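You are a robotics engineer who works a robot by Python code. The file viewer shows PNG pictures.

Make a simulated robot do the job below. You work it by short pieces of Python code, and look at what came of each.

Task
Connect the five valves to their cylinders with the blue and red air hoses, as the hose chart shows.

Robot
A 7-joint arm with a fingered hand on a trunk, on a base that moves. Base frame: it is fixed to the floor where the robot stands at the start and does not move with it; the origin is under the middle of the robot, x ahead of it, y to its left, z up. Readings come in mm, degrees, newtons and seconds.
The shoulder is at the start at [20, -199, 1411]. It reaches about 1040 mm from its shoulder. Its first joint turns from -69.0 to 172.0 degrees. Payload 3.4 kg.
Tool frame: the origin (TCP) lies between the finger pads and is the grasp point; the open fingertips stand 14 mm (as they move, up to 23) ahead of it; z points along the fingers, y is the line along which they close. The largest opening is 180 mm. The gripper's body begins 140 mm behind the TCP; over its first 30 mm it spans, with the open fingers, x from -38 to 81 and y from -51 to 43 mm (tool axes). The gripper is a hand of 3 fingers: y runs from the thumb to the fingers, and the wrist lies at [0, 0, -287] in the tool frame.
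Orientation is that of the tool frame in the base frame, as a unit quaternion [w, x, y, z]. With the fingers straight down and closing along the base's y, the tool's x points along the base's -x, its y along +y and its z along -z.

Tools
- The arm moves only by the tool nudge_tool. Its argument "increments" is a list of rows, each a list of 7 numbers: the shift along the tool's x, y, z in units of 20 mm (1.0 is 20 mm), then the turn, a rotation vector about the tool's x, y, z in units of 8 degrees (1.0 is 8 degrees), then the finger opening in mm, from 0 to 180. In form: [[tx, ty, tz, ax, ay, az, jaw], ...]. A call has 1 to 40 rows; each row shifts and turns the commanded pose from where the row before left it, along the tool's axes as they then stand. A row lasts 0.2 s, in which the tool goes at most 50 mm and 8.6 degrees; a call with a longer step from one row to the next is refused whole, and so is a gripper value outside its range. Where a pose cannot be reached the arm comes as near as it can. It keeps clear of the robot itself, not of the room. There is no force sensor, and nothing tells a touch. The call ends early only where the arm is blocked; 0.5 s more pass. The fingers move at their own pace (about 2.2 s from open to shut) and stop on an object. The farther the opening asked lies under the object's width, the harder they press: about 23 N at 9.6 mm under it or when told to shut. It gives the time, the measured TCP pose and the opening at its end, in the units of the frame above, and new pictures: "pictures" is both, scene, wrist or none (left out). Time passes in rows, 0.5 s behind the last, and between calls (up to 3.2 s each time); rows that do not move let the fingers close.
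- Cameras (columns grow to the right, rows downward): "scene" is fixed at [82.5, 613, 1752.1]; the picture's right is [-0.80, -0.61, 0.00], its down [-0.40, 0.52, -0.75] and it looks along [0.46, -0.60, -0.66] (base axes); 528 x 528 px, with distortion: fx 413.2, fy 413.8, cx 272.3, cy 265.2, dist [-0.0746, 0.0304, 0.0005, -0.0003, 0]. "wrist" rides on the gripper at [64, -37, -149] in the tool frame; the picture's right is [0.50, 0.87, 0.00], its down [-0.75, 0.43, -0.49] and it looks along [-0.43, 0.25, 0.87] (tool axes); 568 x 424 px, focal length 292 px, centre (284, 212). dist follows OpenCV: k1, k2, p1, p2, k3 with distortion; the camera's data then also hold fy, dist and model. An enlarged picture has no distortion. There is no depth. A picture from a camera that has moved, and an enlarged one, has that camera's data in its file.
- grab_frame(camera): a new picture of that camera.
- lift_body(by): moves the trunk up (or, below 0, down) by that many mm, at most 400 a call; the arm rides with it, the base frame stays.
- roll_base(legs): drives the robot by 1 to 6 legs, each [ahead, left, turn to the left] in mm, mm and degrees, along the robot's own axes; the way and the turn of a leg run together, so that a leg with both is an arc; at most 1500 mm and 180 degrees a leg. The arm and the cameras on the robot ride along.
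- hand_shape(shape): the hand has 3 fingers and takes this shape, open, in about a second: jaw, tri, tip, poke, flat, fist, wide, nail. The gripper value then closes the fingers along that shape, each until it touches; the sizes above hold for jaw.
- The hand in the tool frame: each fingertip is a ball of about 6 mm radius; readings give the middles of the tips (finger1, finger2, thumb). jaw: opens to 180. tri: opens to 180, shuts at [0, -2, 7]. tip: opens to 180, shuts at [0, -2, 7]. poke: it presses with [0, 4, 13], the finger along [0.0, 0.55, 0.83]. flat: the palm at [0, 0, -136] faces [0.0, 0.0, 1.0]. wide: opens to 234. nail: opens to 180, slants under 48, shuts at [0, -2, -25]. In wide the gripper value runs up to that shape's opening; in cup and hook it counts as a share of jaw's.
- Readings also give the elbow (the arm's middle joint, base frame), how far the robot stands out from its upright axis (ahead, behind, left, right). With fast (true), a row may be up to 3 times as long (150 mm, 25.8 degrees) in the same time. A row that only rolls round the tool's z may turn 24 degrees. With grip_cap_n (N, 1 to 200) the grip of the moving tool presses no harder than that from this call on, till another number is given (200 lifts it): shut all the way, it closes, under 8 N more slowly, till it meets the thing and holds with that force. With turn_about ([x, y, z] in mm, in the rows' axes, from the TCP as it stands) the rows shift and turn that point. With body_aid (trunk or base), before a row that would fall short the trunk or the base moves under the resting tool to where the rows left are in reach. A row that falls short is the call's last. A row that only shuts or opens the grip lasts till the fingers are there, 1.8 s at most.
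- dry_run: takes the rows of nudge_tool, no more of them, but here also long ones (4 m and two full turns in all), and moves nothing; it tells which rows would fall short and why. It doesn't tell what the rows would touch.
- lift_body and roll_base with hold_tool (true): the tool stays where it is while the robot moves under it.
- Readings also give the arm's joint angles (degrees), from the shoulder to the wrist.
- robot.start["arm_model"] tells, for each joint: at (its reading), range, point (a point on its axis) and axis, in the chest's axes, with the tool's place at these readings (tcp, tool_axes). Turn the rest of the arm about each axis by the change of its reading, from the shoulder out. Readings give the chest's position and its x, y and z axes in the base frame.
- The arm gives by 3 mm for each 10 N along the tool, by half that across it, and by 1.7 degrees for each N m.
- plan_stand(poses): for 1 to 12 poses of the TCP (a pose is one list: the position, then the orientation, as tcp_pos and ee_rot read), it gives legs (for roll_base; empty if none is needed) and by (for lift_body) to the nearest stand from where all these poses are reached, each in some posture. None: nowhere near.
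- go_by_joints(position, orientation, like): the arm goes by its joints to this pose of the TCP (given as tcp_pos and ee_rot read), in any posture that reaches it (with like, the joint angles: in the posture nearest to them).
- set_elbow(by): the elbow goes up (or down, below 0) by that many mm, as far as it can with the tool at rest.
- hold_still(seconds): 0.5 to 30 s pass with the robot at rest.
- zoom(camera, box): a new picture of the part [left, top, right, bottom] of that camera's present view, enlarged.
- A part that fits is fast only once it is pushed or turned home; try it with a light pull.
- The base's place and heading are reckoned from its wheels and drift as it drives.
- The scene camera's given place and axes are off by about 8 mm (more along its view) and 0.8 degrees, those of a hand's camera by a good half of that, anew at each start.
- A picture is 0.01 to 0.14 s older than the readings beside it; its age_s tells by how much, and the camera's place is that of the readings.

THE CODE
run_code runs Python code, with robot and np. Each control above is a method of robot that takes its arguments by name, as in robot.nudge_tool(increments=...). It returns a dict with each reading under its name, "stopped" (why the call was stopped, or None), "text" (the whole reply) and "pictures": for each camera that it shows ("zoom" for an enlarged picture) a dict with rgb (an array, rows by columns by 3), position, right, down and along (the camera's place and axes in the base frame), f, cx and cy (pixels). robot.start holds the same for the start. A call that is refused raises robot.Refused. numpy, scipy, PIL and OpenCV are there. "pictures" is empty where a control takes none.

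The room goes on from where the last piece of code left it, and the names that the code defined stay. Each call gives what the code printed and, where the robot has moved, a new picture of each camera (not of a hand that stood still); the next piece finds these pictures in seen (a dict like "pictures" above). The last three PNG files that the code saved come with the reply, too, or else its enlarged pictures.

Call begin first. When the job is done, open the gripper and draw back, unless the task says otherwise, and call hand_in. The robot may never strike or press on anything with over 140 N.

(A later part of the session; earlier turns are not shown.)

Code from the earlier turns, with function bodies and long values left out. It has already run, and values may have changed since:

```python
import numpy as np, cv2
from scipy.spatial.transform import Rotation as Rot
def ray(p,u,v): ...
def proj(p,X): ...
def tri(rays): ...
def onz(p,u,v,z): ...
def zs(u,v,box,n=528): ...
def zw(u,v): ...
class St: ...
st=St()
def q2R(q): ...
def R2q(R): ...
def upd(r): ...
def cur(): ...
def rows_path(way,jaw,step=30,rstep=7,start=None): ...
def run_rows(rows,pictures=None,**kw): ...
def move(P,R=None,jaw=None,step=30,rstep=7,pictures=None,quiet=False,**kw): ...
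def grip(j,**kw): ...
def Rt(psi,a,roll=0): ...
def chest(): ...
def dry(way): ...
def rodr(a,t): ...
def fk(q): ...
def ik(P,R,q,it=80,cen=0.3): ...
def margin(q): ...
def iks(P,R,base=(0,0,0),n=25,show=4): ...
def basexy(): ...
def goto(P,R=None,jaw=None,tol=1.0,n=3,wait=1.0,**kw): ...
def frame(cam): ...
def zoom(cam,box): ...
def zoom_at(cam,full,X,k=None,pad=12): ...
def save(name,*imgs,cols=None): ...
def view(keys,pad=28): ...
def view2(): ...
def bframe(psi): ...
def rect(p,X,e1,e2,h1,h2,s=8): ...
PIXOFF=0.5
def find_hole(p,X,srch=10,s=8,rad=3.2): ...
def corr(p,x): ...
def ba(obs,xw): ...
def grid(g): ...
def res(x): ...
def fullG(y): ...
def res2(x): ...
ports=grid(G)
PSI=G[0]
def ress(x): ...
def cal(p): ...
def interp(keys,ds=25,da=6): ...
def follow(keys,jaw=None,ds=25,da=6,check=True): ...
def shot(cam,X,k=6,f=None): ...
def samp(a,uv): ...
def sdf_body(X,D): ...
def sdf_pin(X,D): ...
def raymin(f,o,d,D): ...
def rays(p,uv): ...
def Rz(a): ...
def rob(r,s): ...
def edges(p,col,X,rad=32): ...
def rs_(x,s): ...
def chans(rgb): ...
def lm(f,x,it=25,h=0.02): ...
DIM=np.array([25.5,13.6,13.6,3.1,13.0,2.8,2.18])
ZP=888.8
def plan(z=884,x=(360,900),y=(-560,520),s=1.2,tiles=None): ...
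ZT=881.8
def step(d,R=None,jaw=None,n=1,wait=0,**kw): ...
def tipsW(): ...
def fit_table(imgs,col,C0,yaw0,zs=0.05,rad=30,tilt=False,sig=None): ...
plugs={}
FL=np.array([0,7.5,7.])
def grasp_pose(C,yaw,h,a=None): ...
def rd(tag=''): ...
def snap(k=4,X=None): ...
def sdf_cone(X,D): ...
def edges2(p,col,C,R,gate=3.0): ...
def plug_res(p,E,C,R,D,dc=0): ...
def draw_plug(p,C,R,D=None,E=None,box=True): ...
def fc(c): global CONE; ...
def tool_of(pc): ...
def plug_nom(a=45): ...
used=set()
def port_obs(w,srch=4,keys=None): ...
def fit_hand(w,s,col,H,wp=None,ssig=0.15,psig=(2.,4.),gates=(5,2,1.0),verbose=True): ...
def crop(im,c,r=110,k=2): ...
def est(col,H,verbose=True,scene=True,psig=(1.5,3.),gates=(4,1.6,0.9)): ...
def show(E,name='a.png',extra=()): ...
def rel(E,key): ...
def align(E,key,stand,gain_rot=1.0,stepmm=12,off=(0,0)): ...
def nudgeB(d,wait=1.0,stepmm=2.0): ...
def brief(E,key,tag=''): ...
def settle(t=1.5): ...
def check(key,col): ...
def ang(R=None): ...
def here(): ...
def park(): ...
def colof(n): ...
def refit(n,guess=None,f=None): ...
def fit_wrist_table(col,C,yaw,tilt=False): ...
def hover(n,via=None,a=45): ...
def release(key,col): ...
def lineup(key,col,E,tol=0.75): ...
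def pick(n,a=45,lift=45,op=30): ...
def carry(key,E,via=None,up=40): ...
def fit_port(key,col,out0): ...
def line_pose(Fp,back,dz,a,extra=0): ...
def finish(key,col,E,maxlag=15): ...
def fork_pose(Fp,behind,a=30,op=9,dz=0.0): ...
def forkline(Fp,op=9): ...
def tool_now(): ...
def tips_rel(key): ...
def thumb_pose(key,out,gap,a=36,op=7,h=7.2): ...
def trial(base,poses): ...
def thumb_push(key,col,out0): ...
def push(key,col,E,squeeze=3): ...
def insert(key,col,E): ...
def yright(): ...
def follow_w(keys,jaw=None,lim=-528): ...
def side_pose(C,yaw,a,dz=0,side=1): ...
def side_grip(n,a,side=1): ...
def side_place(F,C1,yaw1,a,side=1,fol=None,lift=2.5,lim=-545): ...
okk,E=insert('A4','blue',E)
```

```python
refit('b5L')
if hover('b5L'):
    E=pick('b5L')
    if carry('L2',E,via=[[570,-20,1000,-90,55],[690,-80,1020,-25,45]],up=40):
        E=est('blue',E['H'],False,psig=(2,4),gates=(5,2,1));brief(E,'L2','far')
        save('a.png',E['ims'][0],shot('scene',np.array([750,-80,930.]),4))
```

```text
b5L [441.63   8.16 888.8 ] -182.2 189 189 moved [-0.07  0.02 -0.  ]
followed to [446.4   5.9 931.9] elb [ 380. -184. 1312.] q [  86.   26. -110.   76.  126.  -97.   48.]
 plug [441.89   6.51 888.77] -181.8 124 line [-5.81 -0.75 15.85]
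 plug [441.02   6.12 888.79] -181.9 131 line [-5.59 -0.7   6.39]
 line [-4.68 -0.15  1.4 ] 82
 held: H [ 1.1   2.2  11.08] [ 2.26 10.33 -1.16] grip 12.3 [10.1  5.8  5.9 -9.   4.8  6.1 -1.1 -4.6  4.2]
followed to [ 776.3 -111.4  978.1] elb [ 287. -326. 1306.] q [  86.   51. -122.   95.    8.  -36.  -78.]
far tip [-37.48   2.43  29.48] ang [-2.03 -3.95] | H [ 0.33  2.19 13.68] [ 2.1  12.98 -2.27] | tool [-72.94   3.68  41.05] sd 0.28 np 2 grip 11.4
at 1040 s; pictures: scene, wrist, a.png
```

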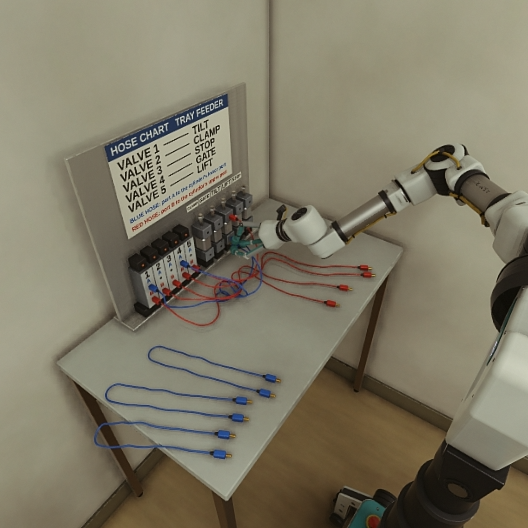

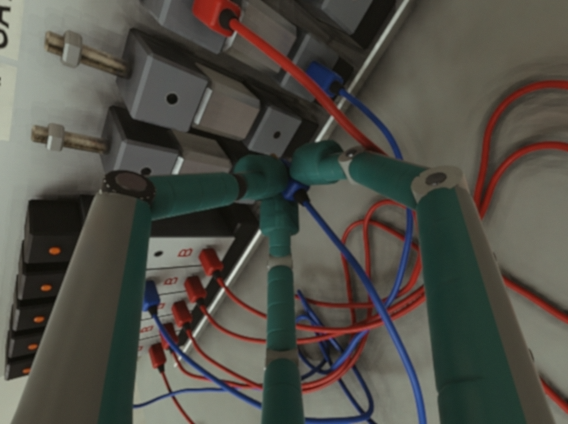

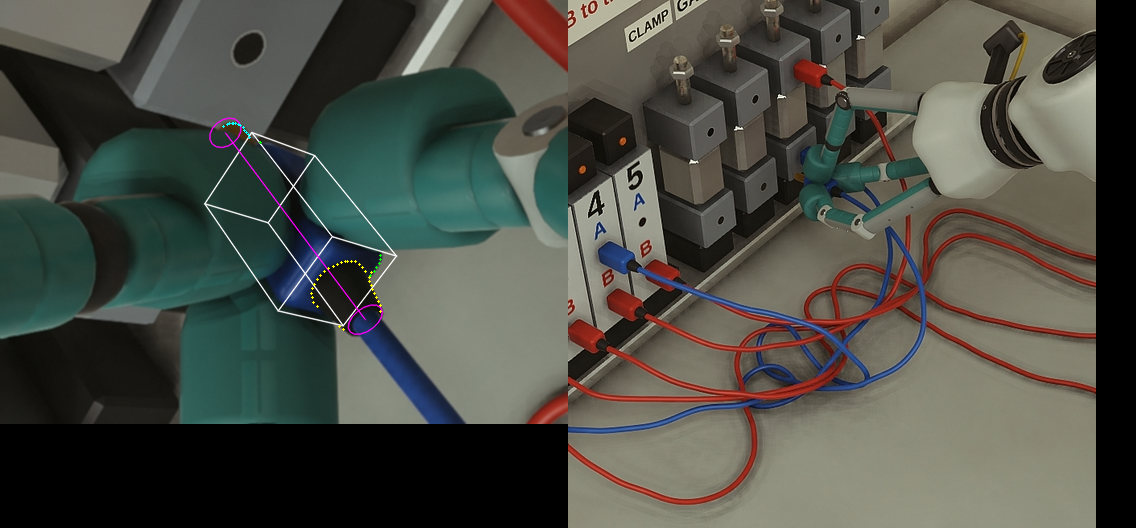

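```python
okk,E=insert('L2','blue',E);print(okk)
```

```text
far tip [-37.44   2.46  29.44] ang [-2.06 -3.93] | H [ 0.29  2.21 13.74] [ 2.01 12.96 -2.28] | tool [-72.95   3.67  41.06] sd 0.27 np 2 grip 11.4
25mm tip [-24.85  -1.54   1.17] ang [0.28 0.05] | H [ 0.28  2.25 13.68] [ 1.96 13.24 -2.28] | tool [-61.07  -1.82  10.24] sd 0.29 np 1 grip 11.4
7mm tip [-7.48 -0.74  0.05] ang [-0.2  -0.68] | H [ 0.48  2.13 13.18] [ 2.48 13.49 -2.29] | tool [-43.27  -0.46   9.18] sd 0.32 np 1 grip 11.4
  line [-2.26 -0.09 -0.68] [-0.04 -0.88] sd 0.31
  at detent [8.76 0.48 0.3 ] [-0.12  2.27] enter 4/1.6/2.4 g12, p 8/6.3/6.3 g12, p 12/7.8/7.1 g12, p 16/8.9/7.9 g12, p 18/10.3/8.8 g12
in port L2 out 4.41 [0.22 0.1 ] rot [ 3.56 -2.09 -0.48] 2
  thumb at [-42.06   0.3    5.4 ]
  thumb push cmd/tool/thumb ['5/3.9/-36.9', '10/4.0/-36.9', '12/5.6/-32.0'] [-31.97   0.25   6.89]
check L2 out by 0.44 +-0.28 [ 0.03 -0.03  9.15 -0.26 -0.16] [15, 0, 35]
True
at 1082 s; pictures: scene, wrist, a.png
```

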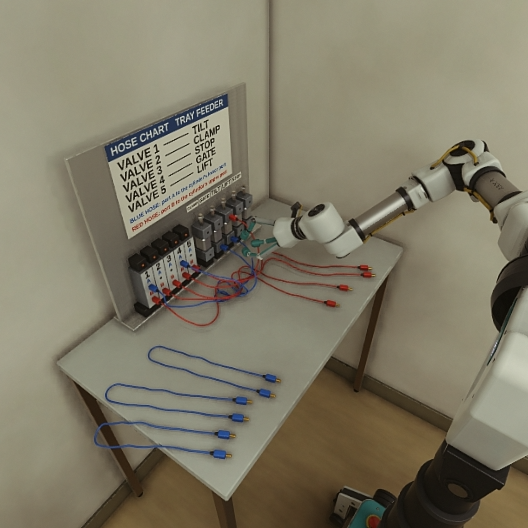

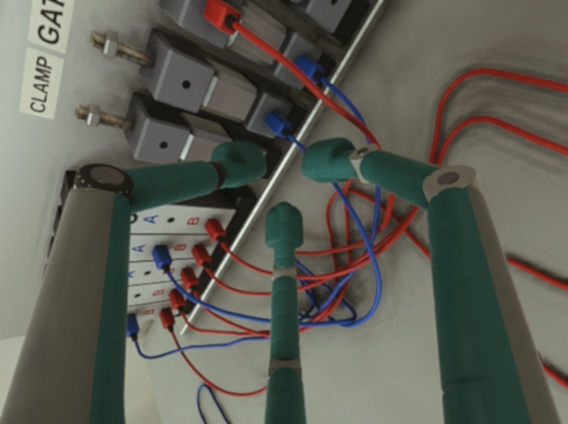

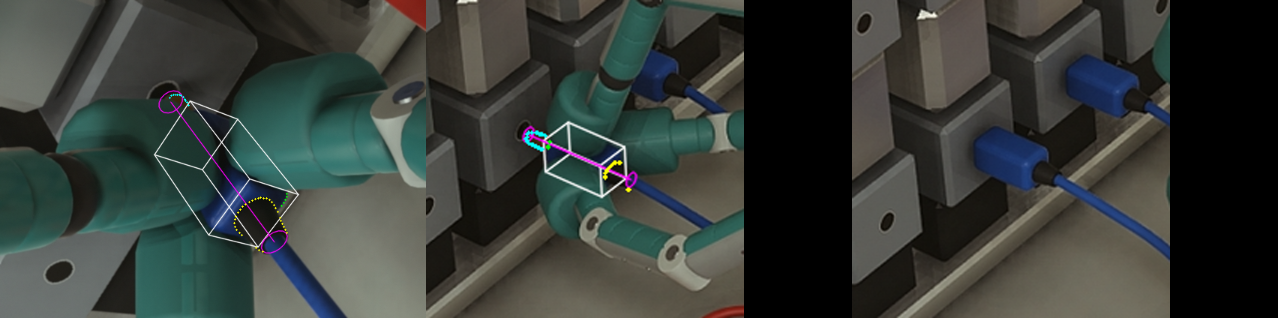

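```python
step([-30,0,50],n=3);refit('b3R');refit('b3L')
if hover('b3R'):
    E=pick('b3R')
    if carry('A5',E,via=[[550,100,1030,-90,55],[670,30,1050,-25,45]],up=30):
        okk,E=insert('A5','blue',E);print(okk)
```

```text
b3R [443.83 154.15 888.8 ] -160.7 230 230 moved [-0.01 -0.03  0.  ]
b3L [429.31 195.59 888.81] -160.7 238 238 moved [-0.18  0.05  0.  ]
followed to [447.6 155.9 931.6] elb [ 403.  -18. 1285.] q [  84.    1. -110.   62.  124. -104.   41.]
 plug [444.21 154.21 888.66] -160.4 110 line [-5.97  0.03 11.62]
 plug [443.62 153.06 888.74] -160.4 119 line [-5.43 -0.73  8.01]
 line [-5.3   0.67  0.47] 101
 held: H [ 0.25  2.07 10.17] [-0.73  7.05  1.33] grip 12.9 [  9.9   3.5   5.6 -10.8   3.5   5.5   0.2  -2.7   3.2]
followed to [ 767.7   17.4 1019.5] elb [ 336. -270. 1329.] q [  92.   40. -124.  102.   16.  -50.  -76.]
far tip [-38.84   2.11  20.18] ang [1.09 3.81] | H [-1.19  3.26 13.36] [-1.98  5.57  1.03] | tool [-73.49   0.38  28.9 ] sd 0.43 np 3 grip 14.4
25mm tip [-25.35   0.69  -0.07] ang [-0.44 -1.12] | H [-1.15  3.39 13.51] [-2.35  6.61  0.62] | tool [-59.38  -0.13  11.64] sd 0.45 np 3 grip 13.6
7mm tip [-6.62 -0.29 -0.15] ang [ 0.42 -0.52] | H [-1.16  3.86 14.12] [-2.12  7.01  0.9 ] | tool [-41.02  -1.56  11.89] sd 0.56 np 1 grip 13.0
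  line [-2.95  0.41 -0.4 ] [ 0.39 -0.6 ] sd 0.53
  cmd/tool/tip: enter 4/3.1/2.7 g13, p 8/6.1/4.5 g13, p 12/8.8/7.1 g12, p 16/10.3/7.7 g14, p 18/11.8/8.7 g13, p 20/15.3/12.6 g12, home 22/15.1/12.1 g12, pull 10/13.0/12.5 g12
check A5 out by 0.00 +-0.16 [-0.16  0.13 -4.95 -0.03  0.54] [87, 0, 21]
True
at 1140 s; pictures: scene, wrist, a.png
```

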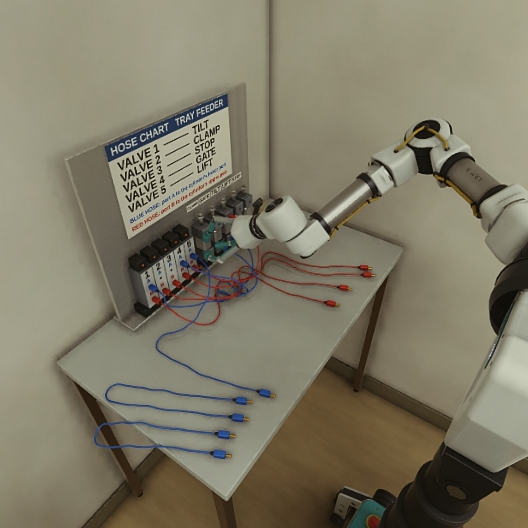

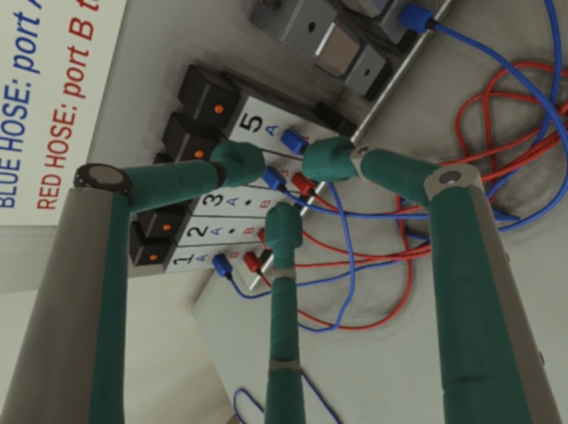

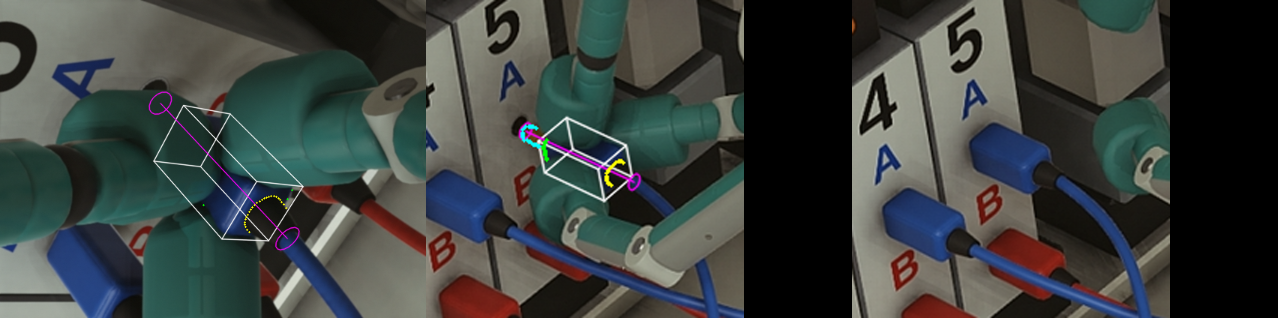

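```python
step([-30,0,50],n=3);refit('b3L')
if hover('b3L'):
    E=pick('b3L')
    if carry('L4',E,via=[[540,80,1030,-90,55],[670,-150,1050,-25,45],[740,-215,1030,0,38]],up=40):
        E=est('blue',E['H'],False,psig=(2,4),gates=(5,2,1));brief(E,'L4','far')
        save('a.png',E['ims'][0],shot('scene',np.array([760,-130,930.]),4))
```

```text
b3L [429.2  195.58 888.81] -160.5 237 238 moved [-0.11 -0.01 -0.  ]
followed to [431.  196.1 933.4] elb [ 404.   10. 1287.] q [  84.   -4. -110.   60.  125. -103.   44.]
 plug [430.1  194.07 888.73] -160.2 113 line [-8.94 -0.06 12.42]
 plug [429.9  195.21 888.7 ] -160.3 119 line [-4.04  0.26  6.34]
 line [-6.27 -0.19  2.79] 96
 held: H [ 0.15  1.03 11.23] [-0.58  9.59 -0.26] grip 13.1 [ 10.4   4.1   6.4 -10.8   4.8   5.8  -0.1  -4.9   3.6]
followed to [ 776.8 -219.8  976.3] elb [ 238. -362. 1296.] q [  85.   60. -119.   91.   10.  -24.  -87.]
far tip [-41.75  -0.26  26.19] ang [-1.14 -2.39] | H [-0.9   2.53 14.63] [-1.56 11.49 -0.79] | tool [-77.84  -0.64  37.9 ] sd 0.49 np 3 grip 11.9
at 1175 s; pictures: scene, wrist, a.png
```

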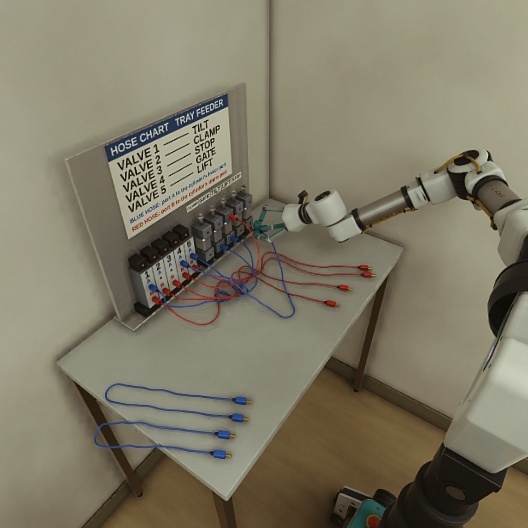

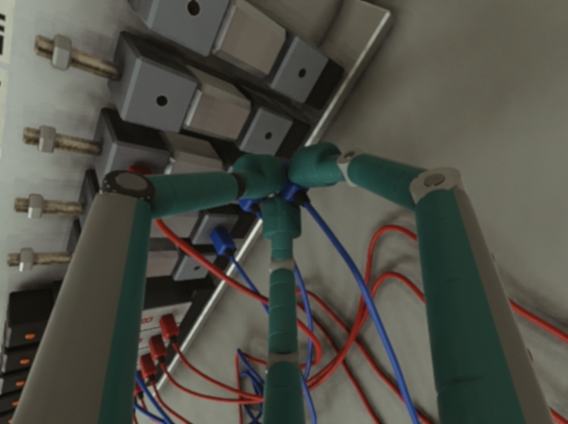

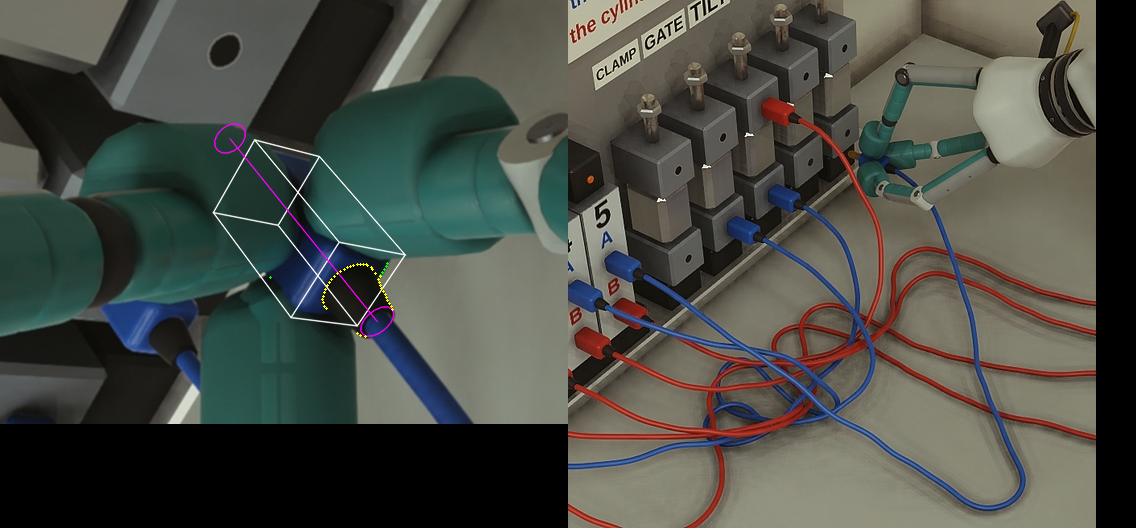

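```python
okk,E=insert('L4','blue',E);print(okk)
```

```text
far tip [-41.7   -0.4   25.73] ang [-1.39 -2.88] | H [-0.88  2.69 14.85] [-3.02 12.   -0.89] | tool [-77.86  -0.65  37.91] sd 0.49 np 3 grip 11.9
25mm tip [-23.09  -0.32   1.03] ang [ 0.62 -0.36] | H [-1.    2.82 14.91] [-3.26 12.36 -0.36] | tool [-59.79  -1.87  11.67] sd 0.47 np 2 grip 11.9
7mm tip [-7.88  0.53 -0.65] ang [ 0.05 -0.34] | H [-0.94  2.75 14.84] [-3.52 12.33 -0.4 ] | tool [-44.56  -0.62   9.89] sd 0.74 np 2 grip 11.9
  line [-2.07  0.51  0.61] [-1.93 -0.28] sd 0.80
  line [-2.74  1.28  1.13] [-0.43  0.04] sd 0.45
  line [-0.51  1.16  0.73] [-1.45  4.65] sd 0.70
  line [-1.29 -0.27 -1.2 ] [-3.97  5.18] sd 1.02
  line [-2.32 -1.5  -1.37] [-5.92  3.83] sd 0.92
  at detent [ 3.24 -0.93 -0.06] [-2.85 -1.45] enter 4/4.6/3.2 g12, p 8/6.9/3.2 g12
in port L4 out 14.95 [-0.  0.] rot [0. 0. 0.] 2
too far out
False
at 1198 s; pictures: scene, wrist, a.png
```

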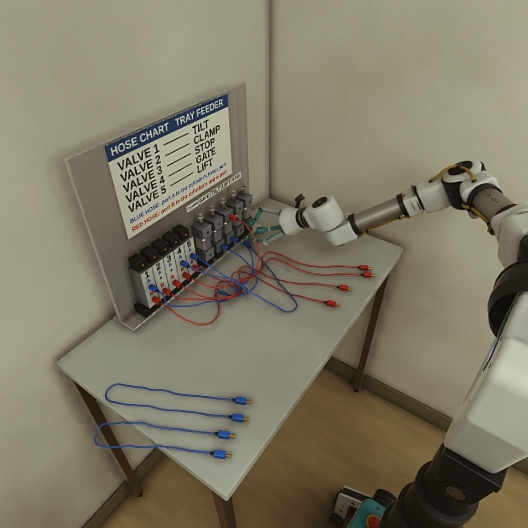

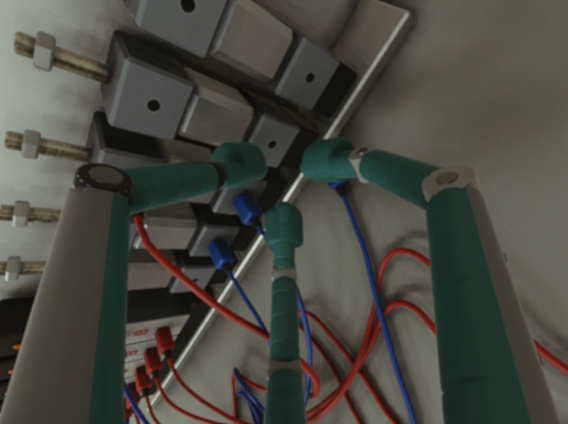

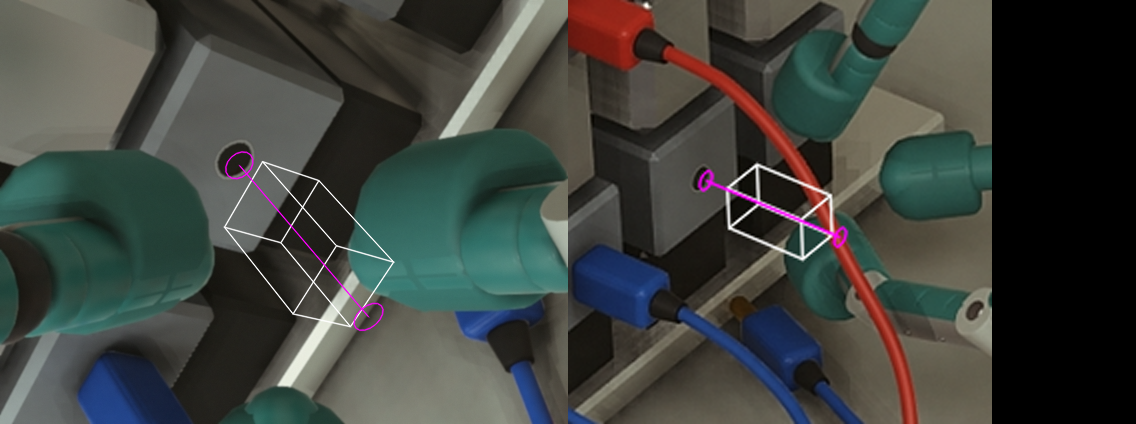

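```python
used.discard('L4')
nudgeB([-25,0,20],stepmm=8)
s=shot('scene',np.array([820,-215,900.]),6);w=shot('wrist',np.array([820,-215,900.]),2.5)
save('a.png',s,w,crop(st.pre['ims'][1],proj(st.pre['raw'][1],st.pre['C']),106,2))
```

```text
at 1201 s; pictures: scene, wrist, a.png
```

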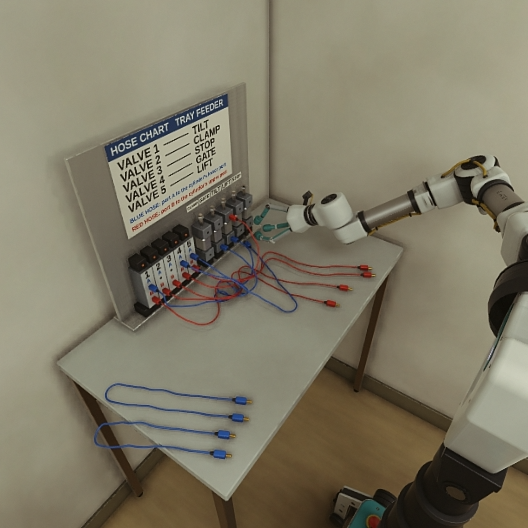

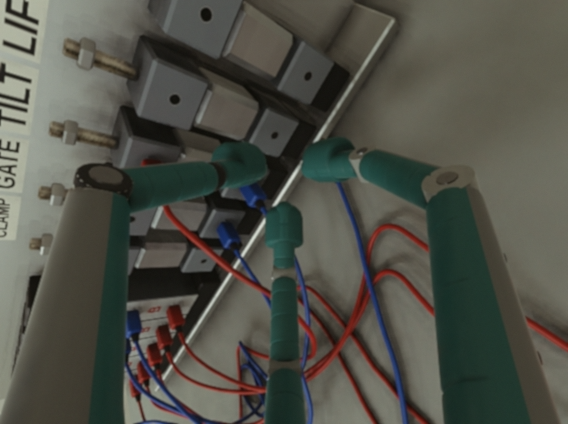

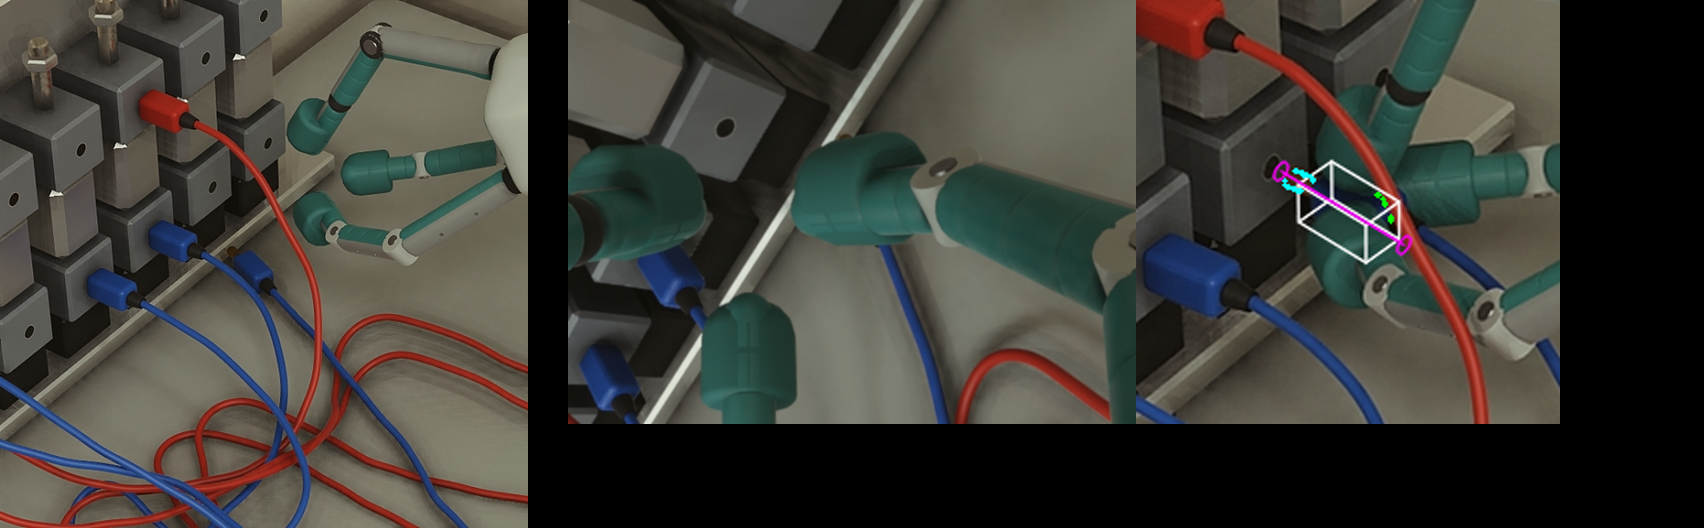

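```python
_edges2=edges2
def edges2(p,col,C,R,gate=3.0):
    E=_edges2(p,col,C,R,gate)
    d,teal=chans(p['rgb']);oth=d['red' if col=='blue' else 'blue'][1]
    if oth.any():
        sc=p['f']/((C-p['position'])@p['along']);dist=cv2.distanceTransform((~(cv2.morphologyEx(oth.astype(np.uint8),cv2.MORPH_OPEN,np.ones((3,3),np.uint8))>0)).astype(np.uint8),cv2.DIST_L2,3)
        for k in E:
            if len(E[k]): E[k]=E[k][samp(dist,E[k]-PIXOFF)>max(2.5,0.8*sc)]
    return E
X=onz(s,255,270,ZP+2);print(X)
nudgeB([0,-40,0],stepmm=10)
w=shot('wrist',X,4);s=shot('scene',X,6)
def fit_free(imgs,col,C,yaw,sig=(0.7,0.2)):
    x=np.r_[C,yaw,0,0,np.zeros(3*len(imgs))];Rof=lambda x:Rz(x[3])@Rot.from_euler('yx',x[4:6],degrees=True).as_matrix()
    for g in (7,4,2,1):
        Es=[edges2(p,col,x[:3],Rof(x),g) for p in imgs]
        for E_ in Es: E_.pop('cone')
        x,r,A=lm(lambda x:np.concatenate([rob(plug_res(p,E_,x[:3],Rof(x),DIM,x[6+3*i:9+3*i]),g/4)/0.4 for i,(p,E_) in enumerate(zip(imgs,Es))]+[[(x[2]-ZP)/3,(x[3]-yaw)/20],x[4:6]/15,x[6:]/np.repeat(sig[:len(imgs)],3)]),x,it=12)
    print('free fit',x[:3],'yaw %.1f'%x[3],'pitch,roll',x[4:6],[[len(v) for v in E_.values()] for E_ in Es])
    return dict(C=x[:3],yaw=x[3],R=Rof(x),tilt=x[4:6],ims=[draw_plug(p,x[:3]-x[6+3*i:9+3*i],Rof(x),E=E_) for i,(p,E_) in enumerate(zip(imgs,Es))])
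F=fit_free([w,s],'blue',X,-10);print((F['C']-ports['L4'])@Rz(PSI))
save('a.png',F['ims'][0],crop(F['ims'][1],proj(s,F['C']),106,2))
```

```text
[ 828.89 -217.02  890.8 ]
free fit [ 830.34 -217.23  888.19] yaw -19.4 pitch,roll [ 0.85 -0.17] [[61, 53], [36, 16]]
[-25.33  -1.68 -50.22]
at 1203 s; pictures: scene, wrist, a.png
```

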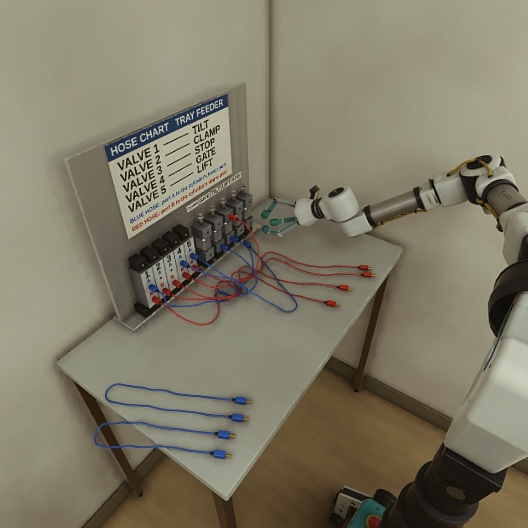

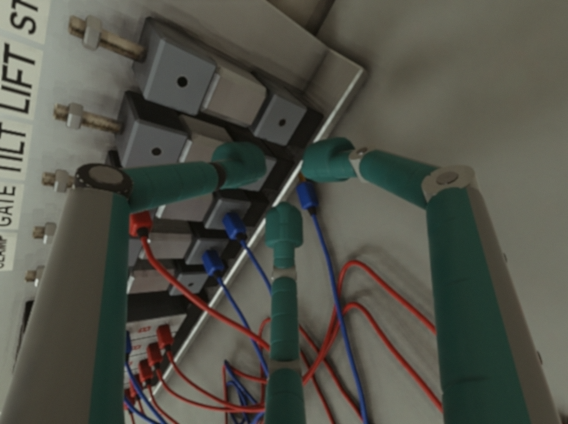

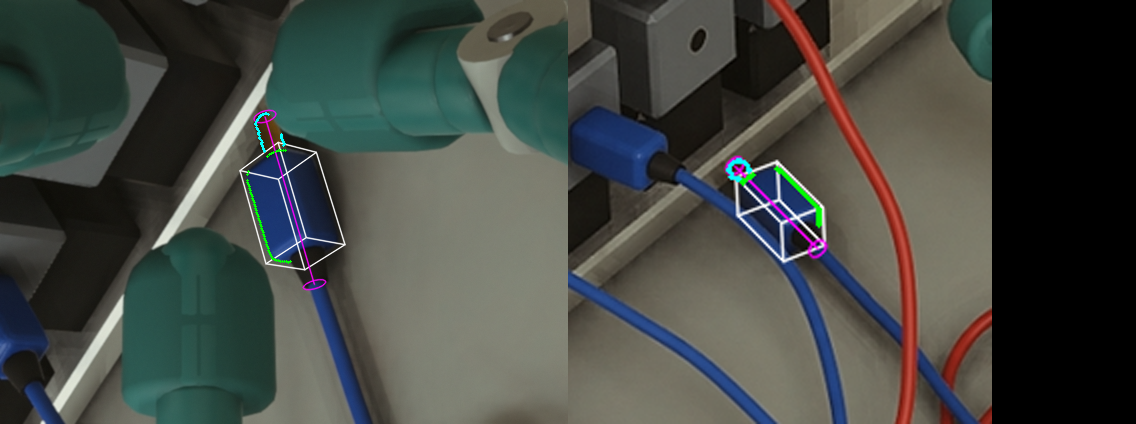

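```python
C=F['C'].copy();C[2]=ZP;yaw=F['yaw'];plugs['b3L'].update(C=C,yaw=yaw)
def skew_pose(C,yaw,psi,h,back=6.5,a=42):
    R=Rt(psi,a);Fl=np.array([C[0],C[1],ZT+h])-back*Rz(yaw)[:,0];return Fl-R@FL,R
P,R=skew_pose(C,yaw,-2,40);goto(P+[-12,0,0],R,jaw=28,tol=2)
F=fit_wrist_table('blue',C,yaw);print(F['C'],F['yaw'],F['inl'])
P,R=skew_pose(C,yaw,-2,19);run_rows(rows_path([(P+[-2,0,0],R)],28,step=6,start=tool_now()));settle(0.8)
for h in (12,8):
    F=fit_wrist_table('blue',C,yaw);Pt,Rt_=tool_of(F['w']);print(F['C'],F['yaw'],F['inl'],Rz(F['yaw']).T@(Pt+Rt_@FL-F['C']))
    P,R=skew_pose(F['C'],F['yaw'],-2,h);run_rows(rows_path([(P,R)],28,step=3,start=(Pt,Rt_)));settle(0.8)
rd()
for j in (22,17,12): grip(j);settle(0.5);rd(j)
save('a.png',*snap())
```

```text
at [ 812.9 -214.1  931.4] err [ 0.88  0.97 -0.66] 0.09 n 1 grip 26.5 elb [ 295. -318. 1292.] q [  86.   50. -124.   81.   24.  -26.  -89.]
[ 830.   -217.9   888.77] -18.798561371650568 68
[ 829.32 -219.25  888.77] -19.201680446899157 73 [-8.94  0.24 11.04]
[ 833.07 -212.99  888.78] -33.38476974691454 52 [-5.64 -6.49  5.93]
 tcp [ 825.5 -211.4  900.1] grip 26.6 tips [ 17.7  10.2   7.2 -17.4  10.    7.3  -0.2 -19.6   8.3]
22 tcp [ 825.6 -210.8  900.3] grip 20.2 tips [ 14.3   9.1   7.5 -14.8   9.4   7.7  -0.4 -17.9   8.6]
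17 tcp [ 825.5 -211.   900.2] grip 16.6 tips [ 13.6   8.    6.5 -12.8   7.7   6.6   0.2 -14.5   7.8]
12 tcp [ 825.3 -210.8  900.4] grip 12.0 tips [ 12.6   6.3   7.8 -11.9   6.9   8.2   0.1 -12.7   8.3]
at 1216 s; pictures: scene, wrist, a.png
```

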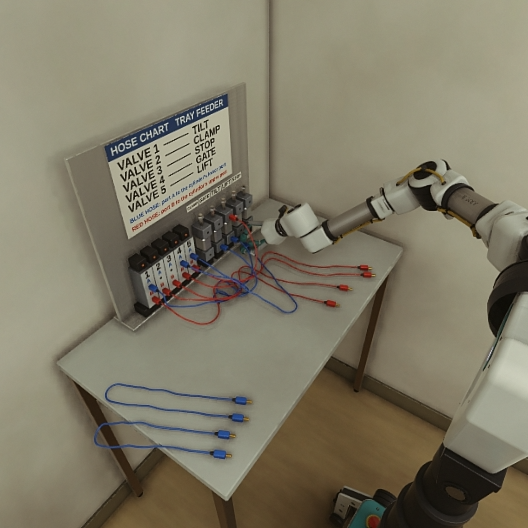

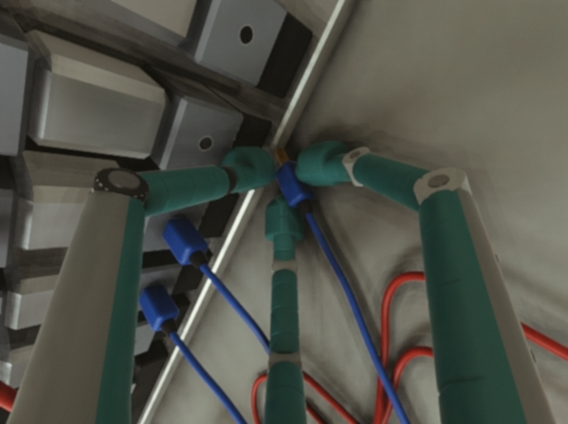

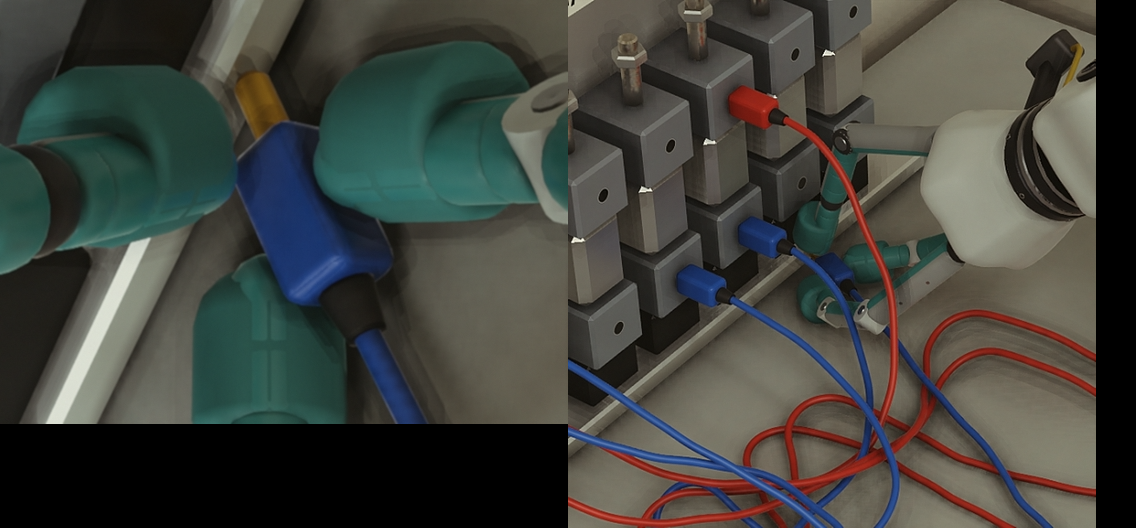

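```python
settle(0.5); rd(); print('used',sorted(used))
X=np.array([828,-214,ZP]);w=shot('wrist',X,4);s=shot('scene',X,6)
F=fit_free([w],'blue',X,-25,sig=(0.01,));Pt,Rt_=tool_of(w)
print('tips in plug frame',(Pt+np.array(st.r['fingertips'])@Rt_.T-F['C'])@F['R'])
save('a.png',F['ims'][0],s)
```

```text
 tcp [ 825.2 -211.   900.2] grip 12.0 tips [ 12.1   7.    7.3 -11.9   6.9   8.2   0.1 -12.7   8.3]
used ['A1', 'A4', 'A5', 'B1', 'B2', 'B3', 'B4', 'B5', 'L2', 'L3', 'U3']
free fit [ 832.61 -211.77  888.13] yaw -19.9 pitch,roll [3.92 2.4 ] [[4, 61]]
tips in plug frame [[ -1.04 -12.41   2.18]
 [ -7.58  10.62   0.19]
 [  7.61   3.89  16.07]]
at 1216 s; pictures: scene, wrist, a.png
```

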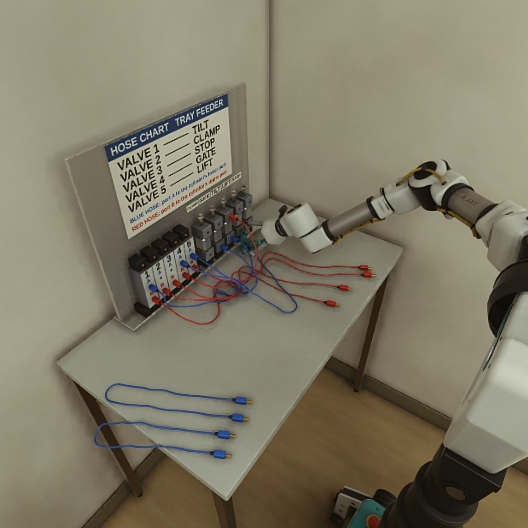

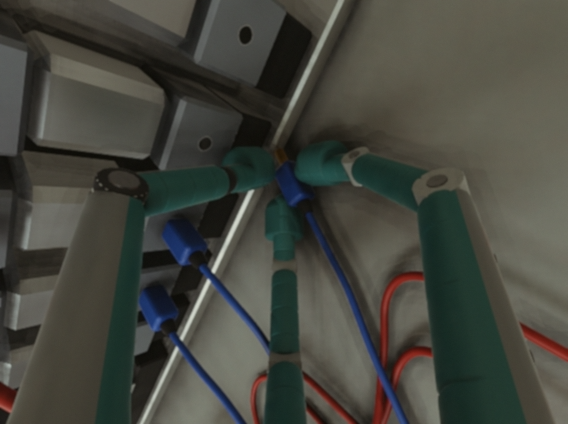

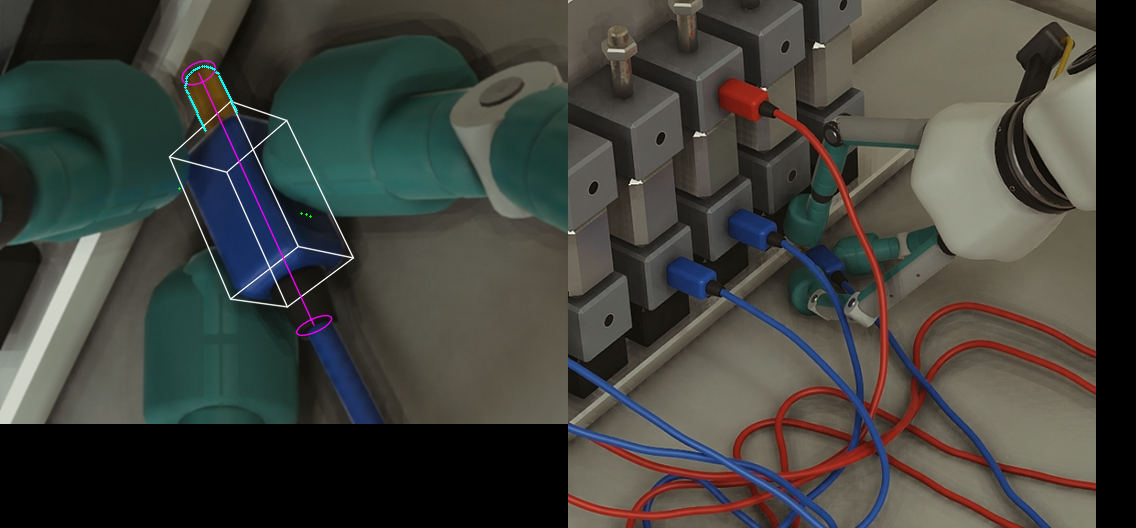

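```python
grip(10);settle(0.5);rd()
h=here();keys=[h,[h[0]-12,h[1]-4,h[2]+1,h[3],h[4]],[765,-268,h[2]+1,18,h[4]]]
run_rows(rows_path(interp(keys,7,2.5),st.jaw));settle(0.8);rd('moved')
a_=snap()
grip(30);p,R=cur();step([-8,0,35],n=4);settle(0.8)
X=p+Rz(0)@np.array([6,0,0]);X[2]=ZP
w=shot('wrist',X,3);s=shot('scene',X,6);save('a.png',a_[0],w,s)
```

```text
tcp [ 827.  -209.8  899.9] grip 9.3 tips [ 12.3   5.6   7.7 -11.5   6.5   7.7  -0.4 -12.1   8.1]
moved tcp [ 763.3 -269.   902. ] grip 9.8 tips [ 10.9   5.6   7.9 -11.2   5.6   7.4  -0.4 -12.1   8.1]
at 1226 s; pictures: scene, wrist, a.png
```

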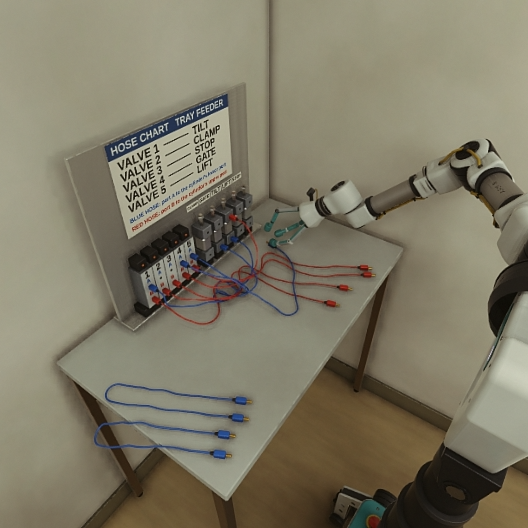

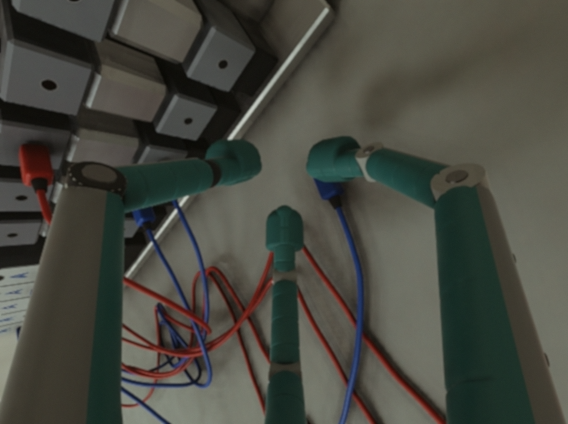

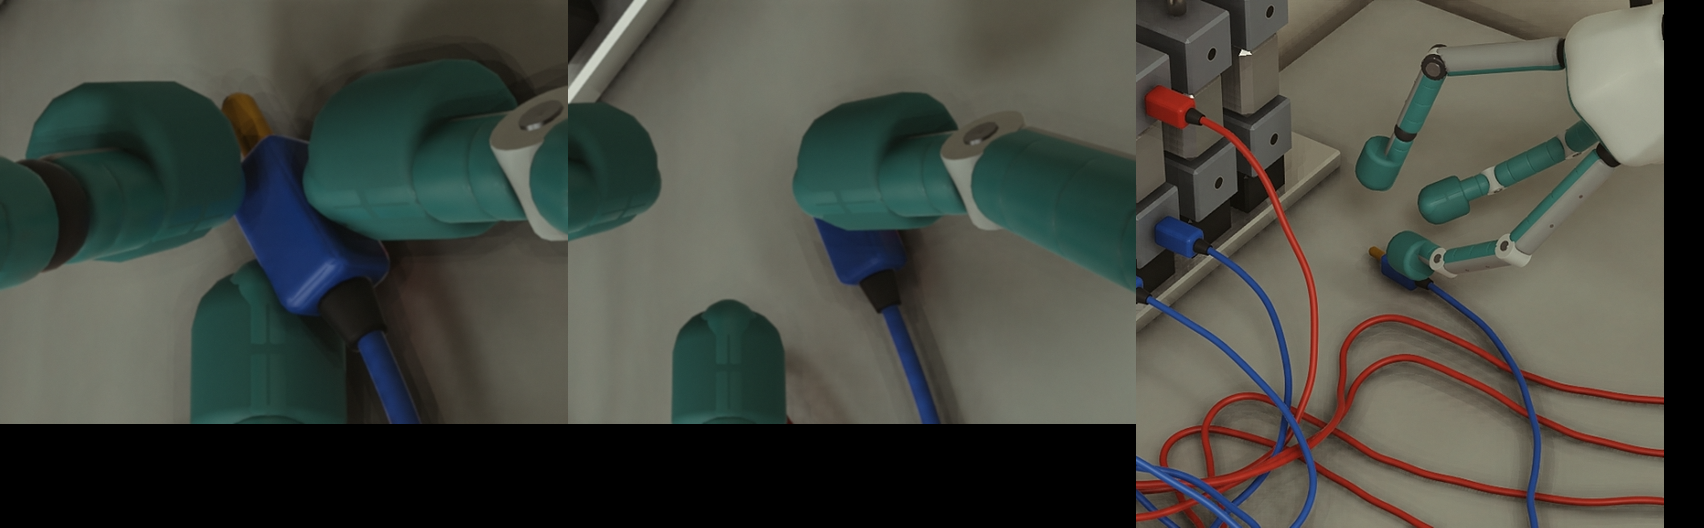

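```python
def edges_t(p,col,C,R,gate):
    E=edges(p,col,C,rad=32);o=R.T@(p['position']-C)
    for nm,sdf in (('body',sdf_body),('pin',sdf_pin)):
        if len(E[nm]): E[nm]=E[nm][np.abs(raymin(sdf,o,rays(p,E[nm])@R,DIM))<gate]
    return E
def fit_wrist_table(col,C,yaw,tilt=False):
    w=shot('wrist',C,4);C=np.array(C,float);x=np.r_[C,yaw,0,0]
    Rof=lambda x:Rz(x[3])@Rot.from_euler('yx',x[4:6],degrees=True).as_matrix()
    for g in (5,2,1):
        E=edges_t(w,col,x[:3],Rof(x),g)
        x,r,A=lm(lambda x:np.r_[rob(plug_res(w,E,x[:3],Rof(x),DIM),g/4)/0.3,(x[2]-ZP)/0.3,x[4:6]/(8 if tilt else 0.3),(x[:2]-C[:2])/5,(x[3]-yaw)/5],x,it=10)
    rr=plug_res(w,E,x[:3],Rof(x),DIM)
    return dict(C=x[:3],yaw=x[3],R=Rof(x),E=E,w=w,inl=int((np.abs(rr)<0.5).sum()),tilt=x[4:6])
p,R=cur();goto(p+[-25,-30,25],Rt(3,45),tol=4,n=1)
X=onz(s,268,270,ZP);print(X)
z=shot('scene',X,6);F=fit_table([z],'blue',X,0,rad=27);print(F['C'],F['yaw'],F['inl'],F['n'])
F2=fit_wrist_table('blue',F['C'],F['yaw']);print(F2['C'],F2['yaw'],F2['inl'])
save('a.png',draw_plug(F2['w'],F2['C'],F2['R'],E=F2['E']),crop(draw_plug(z,F['C'],F['R'],E=F['E'][0]),proj(z,F['C']),106,2))
```

```text
at [ 729.6 -296.6  961.9] err [-2.   1.2 -0.9] 0.30 n 1 grip 31.0 elb [ 219. -373. 1358.] q [ 107.   62. -148.   92.   25.  -14.  -92.]
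[ 764.54 -266.23  888.8 ]
[ 765.12 -266.45  888.8 ] -6.830613851218508 118 134
[ 766.71 -267.71  888.94] -6.814667045273278 112
at 1228 s; pictures: scene, wrist, a.png
```

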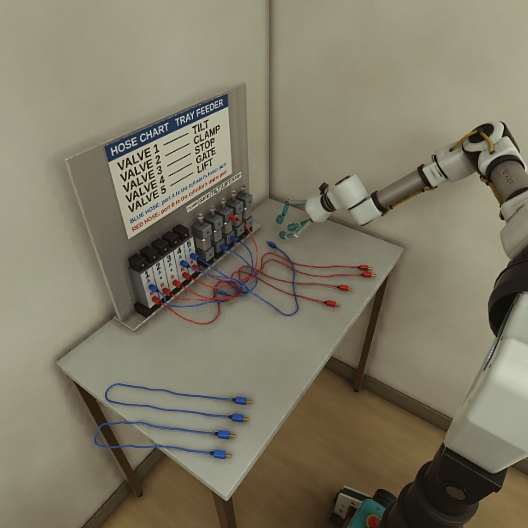

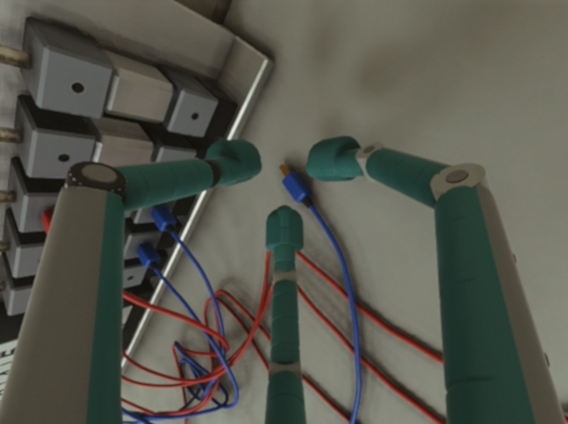

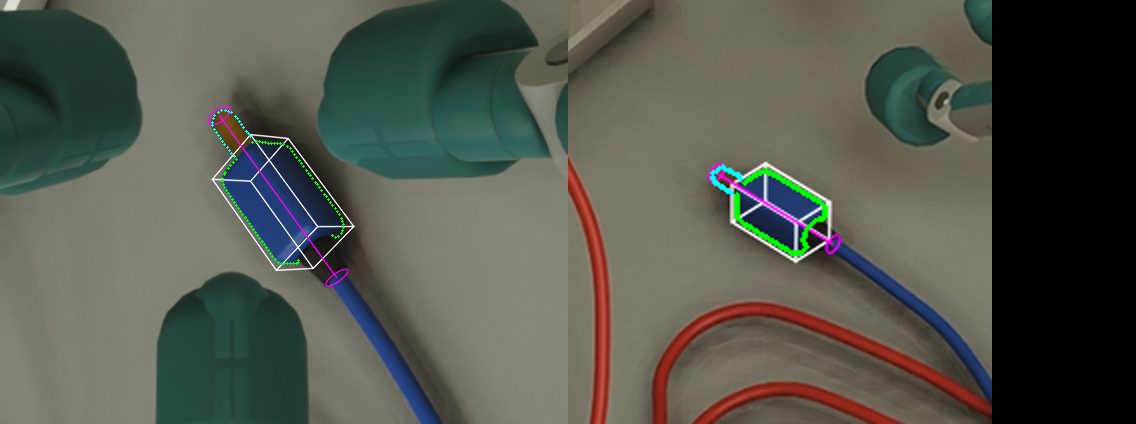

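```python
TIGHT=dict(psig=(0.5,1.0),gates=(2.5,1.4,0.9))
def lineup(key,col,E,tol=0.75):
    Ha=E['H'];align(E,key,7);settle(0.8);E=est(col,Ha,False,psig=(0.8,2.0));d,a=brief(E,key,'7mm')
    if E['sd'].max()<0.56: Ha=E['H']
    if np.abs(a).max()>2.0 and E['sd'].max()<0.56:
        align(E,key,7);settle(0.8);E=est(col,Ha,False,**TIGHT);d,a=brief(E,key,'7mm')
    for i in range(6):
        g=0.9 if i==0 else 0.6
        nudgeB([-3.0-d[0],-d[1]*g,-d[2]*g],wait=0.8);E=est(col,Ha,False,**TIGHT);d,a=rel(E,key);print('  line',d,a,'sd %.2f'%E['sd'].max(),'dH',E['H'][0]-Ha[0])
        if np.hypot(d[1],d[2])<tol: break
    return E,(np.hypot(d[1],d[2])<1.1 and np.abs(a).max()<3 and E['sd'].max()<0.7)
def push(key,col,E,squeeze=3):
    d,a=rel(E,key);cmd=d[0];tool0=(Rz(PSI).T@(E['P']-ports[key]))[0]-d[0];log=[]
    def go(dx,tag,lat=(0,0),psig=(1.5,1.0)):
        nonlocal E,cmd
        nudgeB([dx,*lat],wait=0.5,stepmm=1.5);cmd+=dx;E=est(col,E['H'],False,psig=psig);d,a=rel(E,key);t=(Rz(PSI).T@(E['P']-ports[key]))[0]-tool0
        log.append('%s %.0f/%.1f/%.1f g%.0f'%(tag,cmd,t,d[0],st.r['grip_width']));return d,a,t
    d,a,t=go(4.5-cmd,'enter',-0.5*d[1:],(0.8,1.0))
    good=d[0]>1.5 and np.hypot(d[1],d[2])<1.5
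    if good:
        d,a,t=go(4,'p',psig=(0.8,1.0));good=d[0]>4.2 and t-d[0]<2.2 and np.hypot(d[1],d[2])<1.5
    if not good:
        print('  NOT ENTERED',d,a,log);go(-cmd-6,'back');return 'out',E
    used.add(key)
    firm=st.r['grip_width']>9
    if firm and squeeze is not None: grip(squeeze)
    while d[0]<12.3 and cmd-t<(7.0 if firm else 3.0) and t-d[0]<(3.6 if firm else 2.0) and (st.r['grip_width']>8.5 or not firm):
        d,a,t=go(3.5 if cmd<15 else 2.5,'p')
    if d[0]<12.3:
        print('  at detent',d,a,', '.join(log));nudgeB([-max(0,cmd-t-0.5),0,0],wait=0.5)
        return ('detent' if d[0]>6.3 else 'unsure'),E
    d,a,t=go(1.5,'home')
    neutral=min(cmd,max(13.0,t-2.3))
    d,a,t=go(neutral-3.0-cmd,'pull')
    print('  cmd/tool/tip:',', '.join(log));nudgeB([3.0,0,0],wait=0.5)
    return ('seated' if d[0]>12.0 else 'detent'),E
def insert(key,col,E,first=True):
    if first:
        E=est(col,E['H'],False,psig=(2,4),gates=(5,2,1));brief(E,key,'far')
        align(E,key,25);settle(1)
    E=est(col,E['H'],False);d,a=brief(E,key,'25mm');st.pre=E
    if E['sd'].max()>0.7 or np.hypot(d[1],d[2])>4.5 or np.abs(a).max()>4.5: print('DOUBT');show(E);return False,E
    E,ok=lineup(key,col,E);st.pre=E
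    if not ok: print('DOUBT at line-up');show(E);return False,E
    s_,E=push(key,col,E)
    if s_ in ('out','unsure') or st.r['grip_width']<2: show(E);return False,E
    if s_=='detent':
        d,a=rel(E,key);grip(24);nudgeB([-14,0,2],stepmm=4);nudgeB([-14,0,12],stepmm=6)
        if not thumb_push(key,col,13-d[0]): return False,E
    c_=release(key,col);save('a.png',cv2.resize(st.pre['ims'][0],None,fx=.75,fy=.75),cv2.resize(crop(st.pre['ims'][1],proj(st.pre['raw'][1],st.pre['C']),106,2),None,fx=.75,fy=.75),cv2.resize(c_,None,fx=.75,fy=.75))
    return True,E
plugs['b3L'].update(C=np.array([766.2,-267.3,ZP]),yaw=-6.8)
upd(robot.set_elbow(by=-45));print(st.r['joint angles'],st.r['elbow'],yright())
F=plugs['b3L'];P,R=grasp_pose(F['C'],F['yaw'],40)
if follow([here(),[*P,F['yaw'],45]],jaw=28):
    settle(1);E=pick('b3L',op=28);show(E)
```

```text
[103.8, 65.5, -137.2, 95.2, 38.2, -20.4, -109.8] [205.6, -386.7, 1329.2] -476.4
followed to [ 763.3 -266.6  932.8] elb [ 245. -359. 1292.] q [  87.   59. -121.   90.   29.  -32.  -95.]
 plug [ 765.79 -268.03  888.87] -6.9 77 line [-3.54 -1.22 12.93]
 plug [ 765.46 -267.65  888.87] -7.1 85 line [-5.17  0.04  6.11]
 line [-6.9  -0.78  2.31] 85
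 held: H [ 0.33  1.47 11.42] [ 0.57 10.   -2.61] grip 12.7 [ 11.4   4.    5.4 -10.5   4.3   5.9   0.2  -5.1   4.7]
at 1249 s; pictures: scene, wrist, a.png
```

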